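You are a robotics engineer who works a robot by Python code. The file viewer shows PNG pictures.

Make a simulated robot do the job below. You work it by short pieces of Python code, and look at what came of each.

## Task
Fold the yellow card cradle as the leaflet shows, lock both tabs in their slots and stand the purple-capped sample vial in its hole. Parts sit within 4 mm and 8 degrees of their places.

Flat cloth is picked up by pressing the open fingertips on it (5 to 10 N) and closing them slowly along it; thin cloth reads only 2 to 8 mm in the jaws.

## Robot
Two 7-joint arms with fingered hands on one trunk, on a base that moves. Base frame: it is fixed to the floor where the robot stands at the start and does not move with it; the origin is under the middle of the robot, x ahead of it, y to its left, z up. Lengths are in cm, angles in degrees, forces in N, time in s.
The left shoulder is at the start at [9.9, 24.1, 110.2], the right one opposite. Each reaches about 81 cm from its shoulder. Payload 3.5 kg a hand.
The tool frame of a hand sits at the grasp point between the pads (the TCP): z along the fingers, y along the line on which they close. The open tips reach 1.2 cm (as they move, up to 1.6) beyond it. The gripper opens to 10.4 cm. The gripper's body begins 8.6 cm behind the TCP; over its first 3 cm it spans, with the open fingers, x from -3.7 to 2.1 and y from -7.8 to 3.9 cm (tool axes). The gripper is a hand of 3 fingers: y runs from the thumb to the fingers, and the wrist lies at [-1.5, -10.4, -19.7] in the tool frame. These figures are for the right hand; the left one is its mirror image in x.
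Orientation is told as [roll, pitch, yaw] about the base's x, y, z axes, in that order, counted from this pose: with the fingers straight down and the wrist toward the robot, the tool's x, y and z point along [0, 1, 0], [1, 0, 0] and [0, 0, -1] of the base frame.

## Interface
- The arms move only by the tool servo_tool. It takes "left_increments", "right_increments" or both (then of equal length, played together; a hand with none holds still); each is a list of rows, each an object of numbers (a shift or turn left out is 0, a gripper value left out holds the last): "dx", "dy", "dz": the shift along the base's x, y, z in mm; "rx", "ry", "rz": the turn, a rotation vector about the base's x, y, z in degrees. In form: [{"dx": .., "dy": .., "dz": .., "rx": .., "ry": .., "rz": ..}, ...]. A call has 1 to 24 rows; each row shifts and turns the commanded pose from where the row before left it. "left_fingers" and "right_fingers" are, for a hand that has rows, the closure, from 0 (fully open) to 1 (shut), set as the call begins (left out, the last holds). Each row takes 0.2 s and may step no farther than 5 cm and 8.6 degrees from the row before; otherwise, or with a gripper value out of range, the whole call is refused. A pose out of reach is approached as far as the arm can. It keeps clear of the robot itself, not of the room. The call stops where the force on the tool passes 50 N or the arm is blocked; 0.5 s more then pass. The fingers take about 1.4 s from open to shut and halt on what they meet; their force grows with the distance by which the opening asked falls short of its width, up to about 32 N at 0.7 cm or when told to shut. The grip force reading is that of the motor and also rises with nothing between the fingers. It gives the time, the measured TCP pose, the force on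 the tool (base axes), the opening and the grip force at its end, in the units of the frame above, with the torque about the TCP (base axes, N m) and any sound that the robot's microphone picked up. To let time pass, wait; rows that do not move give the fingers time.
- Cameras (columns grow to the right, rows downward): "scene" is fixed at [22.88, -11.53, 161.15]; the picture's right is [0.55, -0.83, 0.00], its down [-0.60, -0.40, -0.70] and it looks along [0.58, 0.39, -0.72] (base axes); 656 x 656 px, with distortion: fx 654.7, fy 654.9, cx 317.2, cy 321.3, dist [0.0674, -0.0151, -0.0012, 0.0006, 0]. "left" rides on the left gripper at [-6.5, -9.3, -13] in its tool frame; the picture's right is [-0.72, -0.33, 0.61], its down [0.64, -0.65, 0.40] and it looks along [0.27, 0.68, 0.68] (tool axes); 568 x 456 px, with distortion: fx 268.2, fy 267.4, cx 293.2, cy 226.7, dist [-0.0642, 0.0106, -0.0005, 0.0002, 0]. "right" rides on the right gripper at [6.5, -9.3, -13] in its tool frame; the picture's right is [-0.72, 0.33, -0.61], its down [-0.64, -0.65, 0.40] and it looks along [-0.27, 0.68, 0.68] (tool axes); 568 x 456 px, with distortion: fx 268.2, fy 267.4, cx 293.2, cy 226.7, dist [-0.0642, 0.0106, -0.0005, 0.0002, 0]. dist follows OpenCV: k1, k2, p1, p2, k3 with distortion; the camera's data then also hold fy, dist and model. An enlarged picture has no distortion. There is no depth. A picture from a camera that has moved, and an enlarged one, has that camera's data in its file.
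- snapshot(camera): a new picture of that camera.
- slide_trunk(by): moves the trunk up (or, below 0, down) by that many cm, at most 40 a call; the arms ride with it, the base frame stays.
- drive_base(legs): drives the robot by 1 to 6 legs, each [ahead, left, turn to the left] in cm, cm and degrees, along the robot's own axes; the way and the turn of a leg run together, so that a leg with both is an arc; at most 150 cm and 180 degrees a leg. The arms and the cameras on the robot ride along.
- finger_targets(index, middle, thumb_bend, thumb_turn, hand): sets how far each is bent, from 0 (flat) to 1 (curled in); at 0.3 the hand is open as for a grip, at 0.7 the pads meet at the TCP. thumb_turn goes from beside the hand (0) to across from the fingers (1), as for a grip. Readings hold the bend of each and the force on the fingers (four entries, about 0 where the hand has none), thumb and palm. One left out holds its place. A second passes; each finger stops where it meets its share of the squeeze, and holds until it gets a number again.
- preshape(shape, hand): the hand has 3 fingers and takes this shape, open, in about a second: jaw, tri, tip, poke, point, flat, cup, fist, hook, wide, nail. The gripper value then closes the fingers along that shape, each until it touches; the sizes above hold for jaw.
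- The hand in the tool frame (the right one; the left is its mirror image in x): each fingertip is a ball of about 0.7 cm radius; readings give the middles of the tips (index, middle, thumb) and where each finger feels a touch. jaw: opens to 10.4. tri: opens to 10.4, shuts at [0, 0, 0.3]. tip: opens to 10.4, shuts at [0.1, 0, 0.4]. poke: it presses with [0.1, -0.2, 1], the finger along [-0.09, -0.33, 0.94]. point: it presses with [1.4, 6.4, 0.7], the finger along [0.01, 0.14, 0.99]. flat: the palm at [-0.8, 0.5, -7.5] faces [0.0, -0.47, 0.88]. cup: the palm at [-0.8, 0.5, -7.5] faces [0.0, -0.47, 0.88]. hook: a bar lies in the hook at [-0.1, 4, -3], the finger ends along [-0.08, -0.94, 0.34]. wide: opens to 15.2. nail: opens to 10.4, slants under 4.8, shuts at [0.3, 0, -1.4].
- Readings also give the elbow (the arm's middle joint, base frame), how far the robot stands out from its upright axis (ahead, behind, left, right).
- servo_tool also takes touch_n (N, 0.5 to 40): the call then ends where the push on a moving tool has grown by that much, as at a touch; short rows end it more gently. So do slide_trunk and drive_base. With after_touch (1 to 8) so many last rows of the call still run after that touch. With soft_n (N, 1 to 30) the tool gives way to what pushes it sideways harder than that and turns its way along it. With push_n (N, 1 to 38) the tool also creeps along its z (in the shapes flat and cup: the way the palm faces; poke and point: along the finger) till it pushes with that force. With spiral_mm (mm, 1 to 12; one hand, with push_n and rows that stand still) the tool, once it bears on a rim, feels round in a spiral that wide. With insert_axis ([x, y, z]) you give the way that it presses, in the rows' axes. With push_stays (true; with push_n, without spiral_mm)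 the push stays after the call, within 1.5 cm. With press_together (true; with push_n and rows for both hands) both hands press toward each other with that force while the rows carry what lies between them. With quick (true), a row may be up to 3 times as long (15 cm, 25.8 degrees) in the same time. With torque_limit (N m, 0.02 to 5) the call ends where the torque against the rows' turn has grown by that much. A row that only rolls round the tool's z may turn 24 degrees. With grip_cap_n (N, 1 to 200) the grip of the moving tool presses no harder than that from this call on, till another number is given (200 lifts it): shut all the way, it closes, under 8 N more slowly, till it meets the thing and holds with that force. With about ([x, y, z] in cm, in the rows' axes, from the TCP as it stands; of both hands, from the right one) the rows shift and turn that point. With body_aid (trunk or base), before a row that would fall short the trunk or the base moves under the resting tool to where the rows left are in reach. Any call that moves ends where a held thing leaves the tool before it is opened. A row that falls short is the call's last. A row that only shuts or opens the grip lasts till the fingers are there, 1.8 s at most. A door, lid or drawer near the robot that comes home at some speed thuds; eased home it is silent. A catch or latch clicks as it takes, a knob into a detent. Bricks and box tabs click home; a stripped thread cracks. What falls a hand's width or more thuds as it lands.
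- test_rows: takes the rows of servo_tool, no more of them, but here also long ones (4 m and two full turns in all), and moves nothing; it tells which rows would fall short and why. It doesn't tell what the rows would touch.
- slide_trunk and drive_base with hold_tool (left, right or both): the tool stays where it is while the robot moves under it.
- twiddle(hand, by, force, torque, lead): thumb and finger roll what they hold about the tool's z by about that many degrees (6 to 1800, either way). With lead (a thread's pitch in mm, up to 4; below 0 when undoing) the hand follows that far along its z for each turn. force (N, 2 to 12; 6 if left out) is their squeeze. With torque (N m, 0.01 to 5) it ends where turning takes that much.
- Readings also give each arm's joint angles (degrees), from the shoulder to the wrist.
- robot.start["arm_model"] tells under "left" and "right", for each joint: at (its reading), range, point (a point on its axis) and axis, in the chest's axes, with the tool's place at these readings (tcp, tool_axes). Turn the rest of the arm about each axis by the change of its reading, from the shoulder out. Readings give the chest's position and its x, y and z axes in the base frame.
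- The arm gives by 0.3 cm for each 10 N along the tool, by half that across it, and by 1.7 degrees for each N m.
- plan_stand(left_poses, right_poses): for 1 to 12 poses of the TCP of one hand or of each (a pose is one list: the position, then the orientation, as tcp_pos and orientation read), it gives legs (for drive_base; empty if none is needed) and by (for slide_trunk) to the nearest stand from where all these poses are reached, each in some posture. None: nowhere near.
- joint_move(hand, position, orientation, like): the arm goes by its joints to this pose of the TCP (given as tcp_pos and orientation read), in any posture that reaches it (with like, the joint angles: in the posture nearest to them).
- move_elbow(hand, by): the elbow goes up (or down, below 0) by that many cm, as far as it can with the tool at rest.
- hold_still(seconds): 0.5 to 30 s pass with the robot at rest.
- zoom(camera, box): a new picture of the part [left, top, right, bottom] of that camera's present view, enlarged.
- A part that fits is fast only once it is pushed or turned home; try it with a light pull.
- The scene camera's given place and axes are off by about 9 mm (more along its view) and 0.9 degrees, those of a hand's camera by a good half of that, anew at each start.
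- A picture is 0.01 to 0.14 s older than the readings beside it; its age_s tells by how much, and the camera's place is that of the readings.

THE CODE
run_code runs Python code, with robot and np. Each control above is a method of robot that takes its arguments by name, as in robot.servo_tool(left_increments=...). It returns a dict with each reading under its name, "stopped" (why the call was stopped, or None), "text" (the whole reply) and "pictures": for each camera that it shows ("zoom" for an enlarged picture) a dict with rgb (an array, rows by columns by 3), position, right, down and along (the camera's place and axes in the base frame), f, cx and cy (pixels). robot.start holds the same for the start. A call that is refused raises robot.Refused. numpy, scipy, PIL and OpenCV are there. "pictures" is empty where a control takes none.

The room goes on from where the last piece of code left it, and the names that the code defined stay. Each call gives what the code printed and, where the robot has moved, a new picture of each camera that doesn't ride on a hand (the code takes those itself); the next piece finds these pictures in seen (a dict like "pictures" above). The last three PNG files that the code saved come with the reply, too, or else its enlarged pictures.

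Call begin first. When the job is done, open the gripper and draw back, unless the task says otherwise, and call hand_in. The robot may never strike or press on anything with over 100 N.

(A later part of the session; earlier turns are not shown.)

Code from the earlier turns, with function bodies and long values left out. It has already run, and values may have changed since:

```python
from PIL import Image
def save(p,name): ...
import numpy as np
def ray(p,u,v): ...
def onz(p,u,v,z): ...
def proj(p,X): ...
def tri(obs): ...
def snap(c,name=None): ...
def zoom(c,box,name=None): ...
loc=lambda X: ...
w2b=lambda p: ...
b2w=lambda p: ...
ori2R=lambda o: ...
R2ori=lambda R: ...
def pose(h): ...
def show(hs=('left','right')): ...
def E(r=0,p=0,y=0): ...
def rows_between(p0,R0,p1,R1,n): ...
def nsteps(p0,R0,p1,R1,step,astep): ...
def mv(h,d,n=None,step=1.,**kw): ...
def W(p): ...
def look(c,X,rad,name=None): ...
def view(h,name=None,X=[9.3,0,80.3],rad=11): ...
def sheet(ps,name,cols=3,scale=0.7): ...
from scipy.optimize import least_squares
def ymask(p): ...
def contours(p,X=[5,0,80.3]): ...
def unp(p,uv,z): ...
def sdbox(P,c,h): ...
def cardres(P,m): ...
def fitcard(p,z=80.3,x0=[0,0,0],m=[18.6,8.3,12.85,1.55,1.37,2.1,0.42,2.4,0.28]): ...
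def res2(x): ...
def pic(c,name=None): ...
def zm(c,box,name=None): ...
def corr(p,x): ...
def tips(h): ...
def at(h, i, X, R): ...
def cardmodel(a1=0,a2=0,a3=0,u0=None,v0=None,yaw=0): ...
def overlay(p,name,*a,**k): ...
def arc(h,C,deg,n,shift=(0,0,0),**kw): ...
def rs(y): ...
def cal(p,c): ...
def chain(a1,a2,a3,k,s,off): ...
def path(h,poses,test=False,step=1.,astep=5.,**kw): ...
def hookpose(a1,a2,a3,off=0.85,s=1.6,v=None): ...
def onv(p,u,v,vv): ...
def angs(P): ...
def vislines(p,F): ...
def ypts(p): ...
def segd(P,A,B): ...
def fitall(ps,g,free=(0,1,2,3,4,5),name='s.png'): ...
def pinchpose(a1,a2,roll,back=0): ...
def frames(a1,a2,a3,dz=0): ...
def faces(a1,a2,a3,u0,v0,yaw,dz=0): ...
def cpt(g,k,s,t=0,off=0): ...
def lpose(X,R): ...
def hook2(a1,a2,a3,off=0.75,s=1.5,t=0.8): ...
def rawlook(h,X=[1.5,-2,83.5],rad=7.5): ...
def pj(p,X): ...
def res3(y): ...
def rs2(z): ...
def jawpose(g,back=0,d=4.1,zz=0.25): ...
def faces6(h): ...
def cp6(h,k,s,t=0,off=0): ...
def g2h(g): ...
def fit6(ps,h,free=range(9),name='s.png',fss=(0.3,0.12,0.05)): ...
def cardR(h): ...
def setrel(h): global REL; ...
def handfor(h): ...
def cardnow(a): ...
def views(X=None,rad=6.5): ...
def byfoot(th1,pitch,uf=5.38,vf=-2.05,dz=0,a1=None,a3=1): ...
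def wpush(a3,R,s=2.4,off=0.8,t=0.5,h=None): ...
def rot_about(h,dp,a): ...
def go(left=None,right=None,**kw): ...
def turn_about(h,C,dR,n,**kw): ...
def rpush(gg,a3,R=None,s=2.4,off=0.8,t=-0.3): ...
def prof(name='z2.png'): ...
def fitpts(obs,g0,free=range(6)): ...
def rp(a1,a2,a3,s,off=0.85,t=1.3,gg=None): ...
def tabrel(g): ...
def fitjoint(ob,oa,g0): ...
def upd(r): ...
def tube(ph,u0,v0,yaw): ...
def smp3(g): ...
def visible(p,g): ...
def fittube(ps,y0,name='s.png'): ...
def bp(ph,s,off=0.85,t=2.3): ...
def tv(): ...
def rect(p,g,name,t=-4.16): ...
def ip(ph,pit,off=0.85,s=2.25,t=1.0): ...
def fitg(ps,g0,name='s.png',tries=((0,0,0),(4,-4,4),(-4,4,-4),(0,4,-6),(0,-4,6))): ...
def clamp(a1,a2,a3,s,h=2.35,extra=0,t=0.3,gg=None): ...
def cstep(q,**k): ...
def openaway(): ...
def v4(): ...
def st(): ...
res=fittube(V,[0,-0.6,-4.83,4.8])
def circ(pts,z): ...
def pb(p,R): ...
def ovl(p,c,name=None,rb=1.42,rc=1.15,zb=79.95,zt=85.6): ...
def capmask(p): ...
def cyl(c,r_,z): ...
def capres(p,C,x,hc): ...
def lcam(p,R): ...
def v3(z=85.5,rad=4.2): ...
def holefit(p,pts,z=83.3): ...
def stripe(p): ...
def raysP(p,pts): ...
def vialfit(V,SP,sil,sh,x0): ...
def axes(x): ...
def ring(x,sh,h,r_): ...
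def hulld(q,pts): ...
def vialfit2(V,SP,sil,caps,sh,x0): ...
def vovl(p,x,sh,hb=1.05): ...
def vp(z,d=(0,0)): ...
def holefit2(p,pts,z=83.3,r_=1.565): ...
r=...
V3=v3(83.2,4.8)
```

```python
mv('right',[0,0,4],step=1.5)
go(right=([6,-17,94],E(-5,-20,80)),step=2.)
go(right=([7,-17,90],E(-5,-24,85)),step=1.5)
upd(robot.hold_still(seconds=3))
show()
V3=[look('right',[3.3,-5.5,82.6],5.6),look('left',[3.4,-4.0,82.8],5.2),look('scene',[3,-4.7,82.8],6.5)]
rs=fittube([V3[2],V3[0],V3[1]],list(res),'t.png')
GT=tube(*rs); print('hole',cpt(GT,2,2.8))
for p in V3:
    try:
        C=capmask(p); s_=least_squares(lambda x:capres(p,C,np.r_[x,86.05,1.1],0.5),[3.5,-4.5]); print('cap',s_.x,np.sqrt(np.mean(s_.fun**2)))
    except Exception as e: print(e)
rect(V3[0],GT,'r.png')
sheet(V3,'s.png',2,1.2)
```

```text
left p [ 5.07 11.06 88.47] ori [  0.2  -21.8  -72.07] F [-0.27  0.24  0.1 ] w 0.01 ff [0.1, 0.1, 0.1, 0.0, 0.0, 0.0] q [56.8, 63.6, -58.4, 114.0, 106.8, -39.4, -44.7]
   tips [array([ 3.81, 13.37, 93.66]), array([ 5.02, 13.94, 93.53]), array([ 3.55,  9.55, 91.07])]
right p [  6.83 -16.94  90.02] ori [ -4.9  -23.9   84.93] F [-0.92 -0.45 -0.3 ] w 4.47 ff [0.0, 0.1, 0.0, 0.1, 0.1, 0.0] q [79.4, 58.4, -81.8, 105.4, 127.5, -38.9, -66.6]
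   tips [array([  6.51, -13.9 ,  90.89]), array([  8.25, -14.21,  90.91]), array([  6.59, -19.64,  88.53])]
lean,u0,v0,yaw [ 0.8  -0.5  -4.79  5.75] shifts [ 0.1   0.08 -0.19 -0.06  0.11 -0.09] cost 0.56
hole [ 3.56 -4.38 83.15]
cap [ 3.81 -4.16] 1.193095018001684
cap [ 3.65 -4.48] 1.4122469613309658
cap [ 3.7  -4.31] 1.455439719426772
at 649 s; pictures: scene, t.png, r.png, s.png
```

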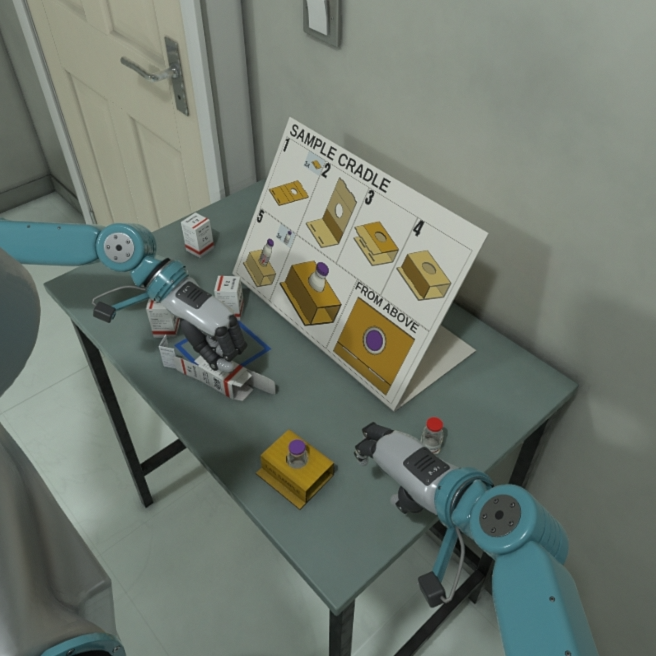

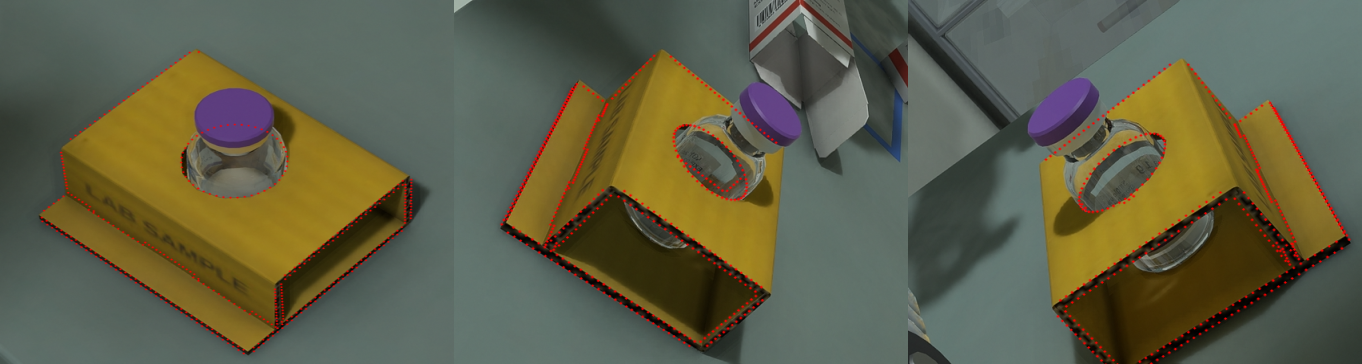

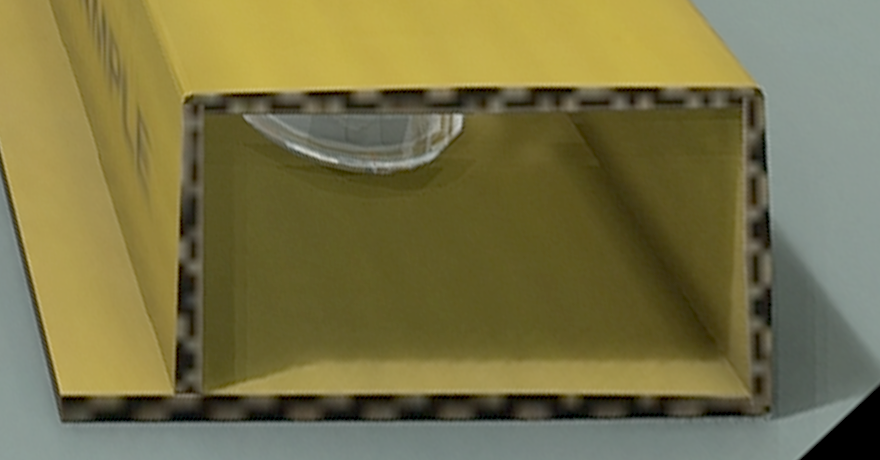

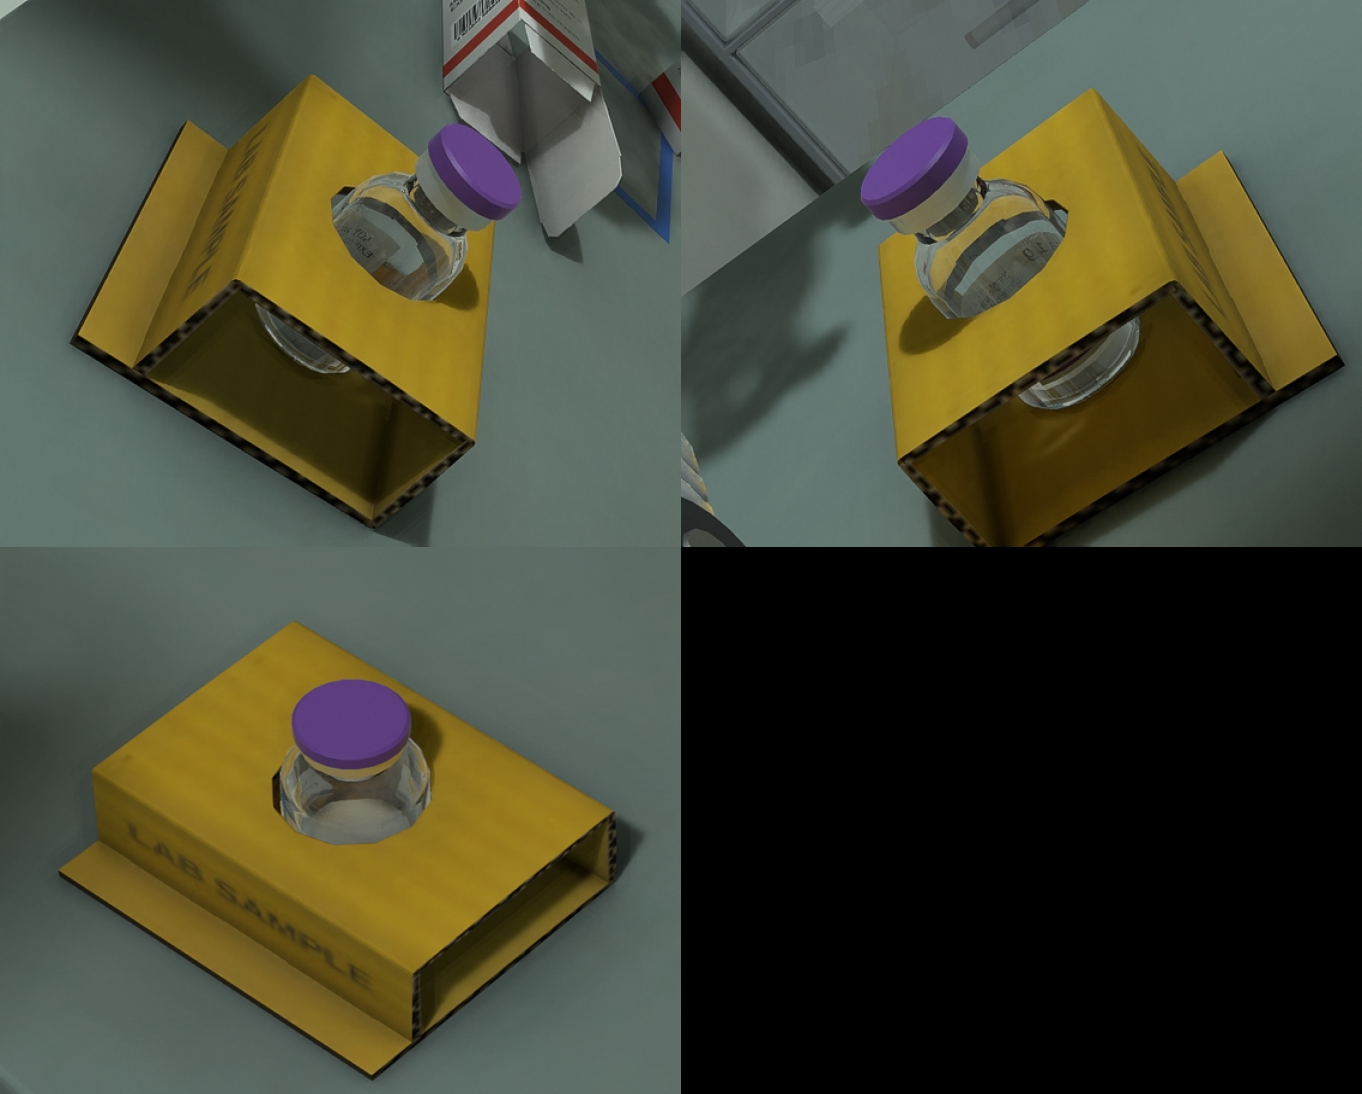

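```python
go(left=([3,17,97],E(0,-14,-66)),right=([5,-22,98],E(-3,-18,80)),step=2.)
go(left=([0,24,103],E(0,-8,-60)),right=([2,-28,103],E(0,-12,70)),step=2.)
upd(robot.preshape(shape='jaw',hand='left'))
upd(robot.servo_tool(left_increments=[dict(dx=0)]*5,right_increments=[dict(dx=0)]*5,left_fingers=0,right_fingers=0))
upd(robot.hold_still(seconds=5)); show()
now=robot.snapshot(camera='scene')['pictures']['scene']['rgb']; st0=robot.start['pictures']['scene']['rgb']
Image.fromarray(np.hstack([st0,now])).save('a.png')
pf=look('scene',[3,-4.7,82.8],6.5,'b.png')
```

```text
left p [  0.06  23.83 103.1 ] ori [  0.2   -8.4  -60.07] F [ 0.36  0.2  -0.3 ] w 10.27 ff [0.0, 0.0, 0.1, 0.0, 0.0, 0.0] q [72.2, 87.5, -45.3, 123.3, 116.6, -62.5, -26.0]
   tips [array([  2.42,  18.65, 103.63]), array([  4.  ,  19.22, 103.62]), array([ -2.89,  28.84, 102.  ])]
right p [  1.8  -28.04 102.94] ori [  0.   -11.9   70.53] F [0.02 0.32 0.3 ] w 9.67 ff [0.1, 0.0, 0.0, 0.1, 0.0, 0.0] q [101.8, 78.7, -78.2, 118.5, 122.6, -59.2, -35.1]
   tips [array([  3.12, -22.54, 103.83]), array([  4.79, -22.93, 103.78]), array([ -0.21, -33.58, 101.67])]
at 666 s; pictures: scene, a.png, b.png
```

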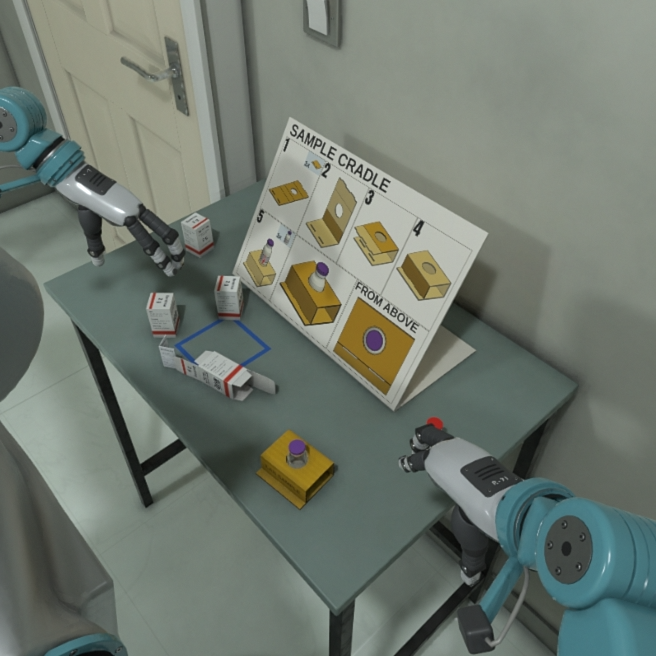

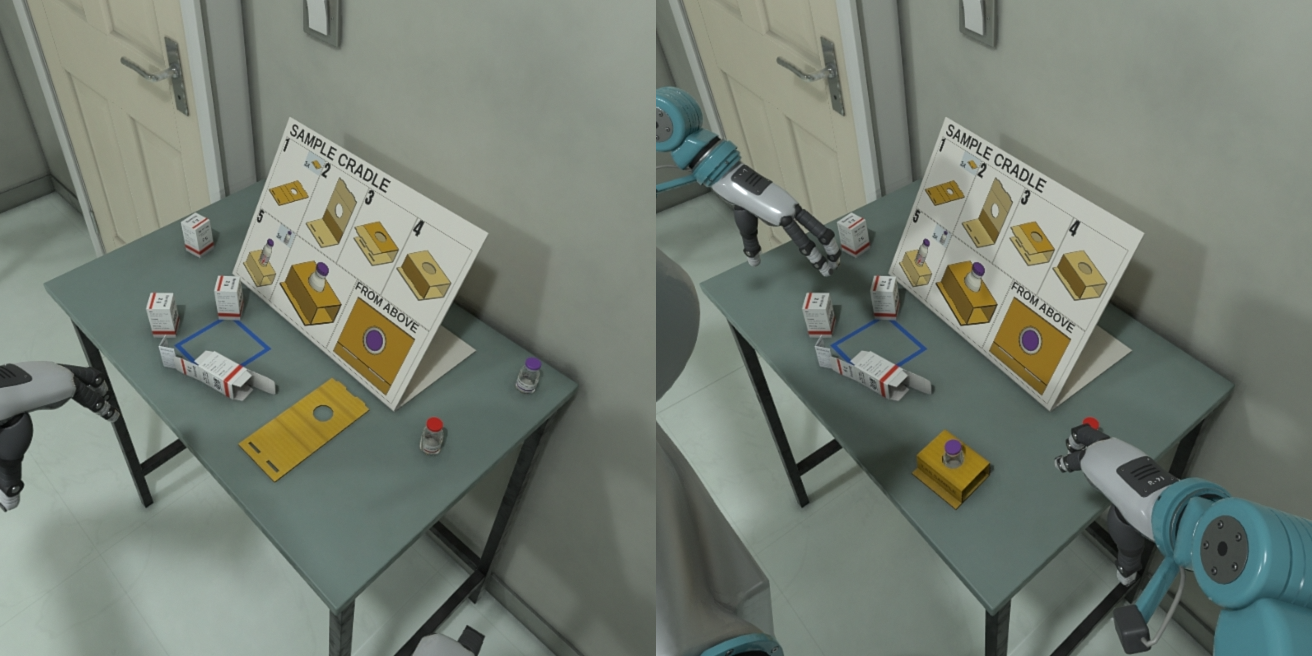

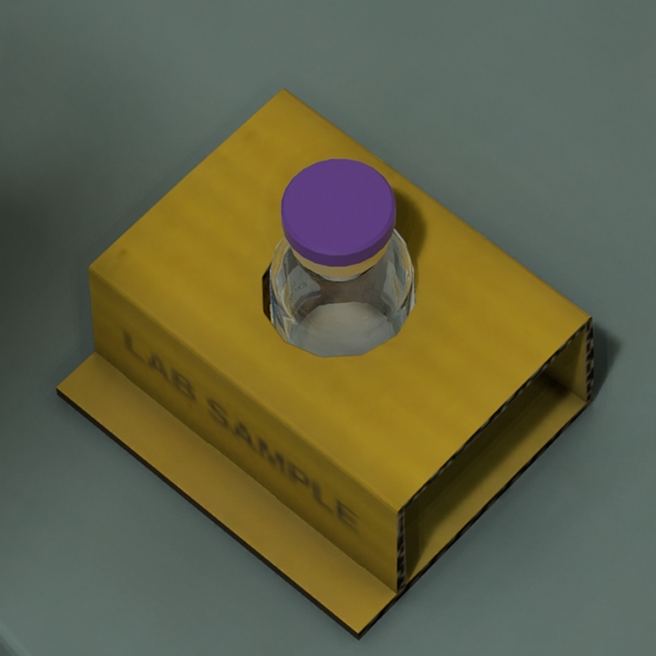

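Request:
hand_in()

```text
Handed in.
```

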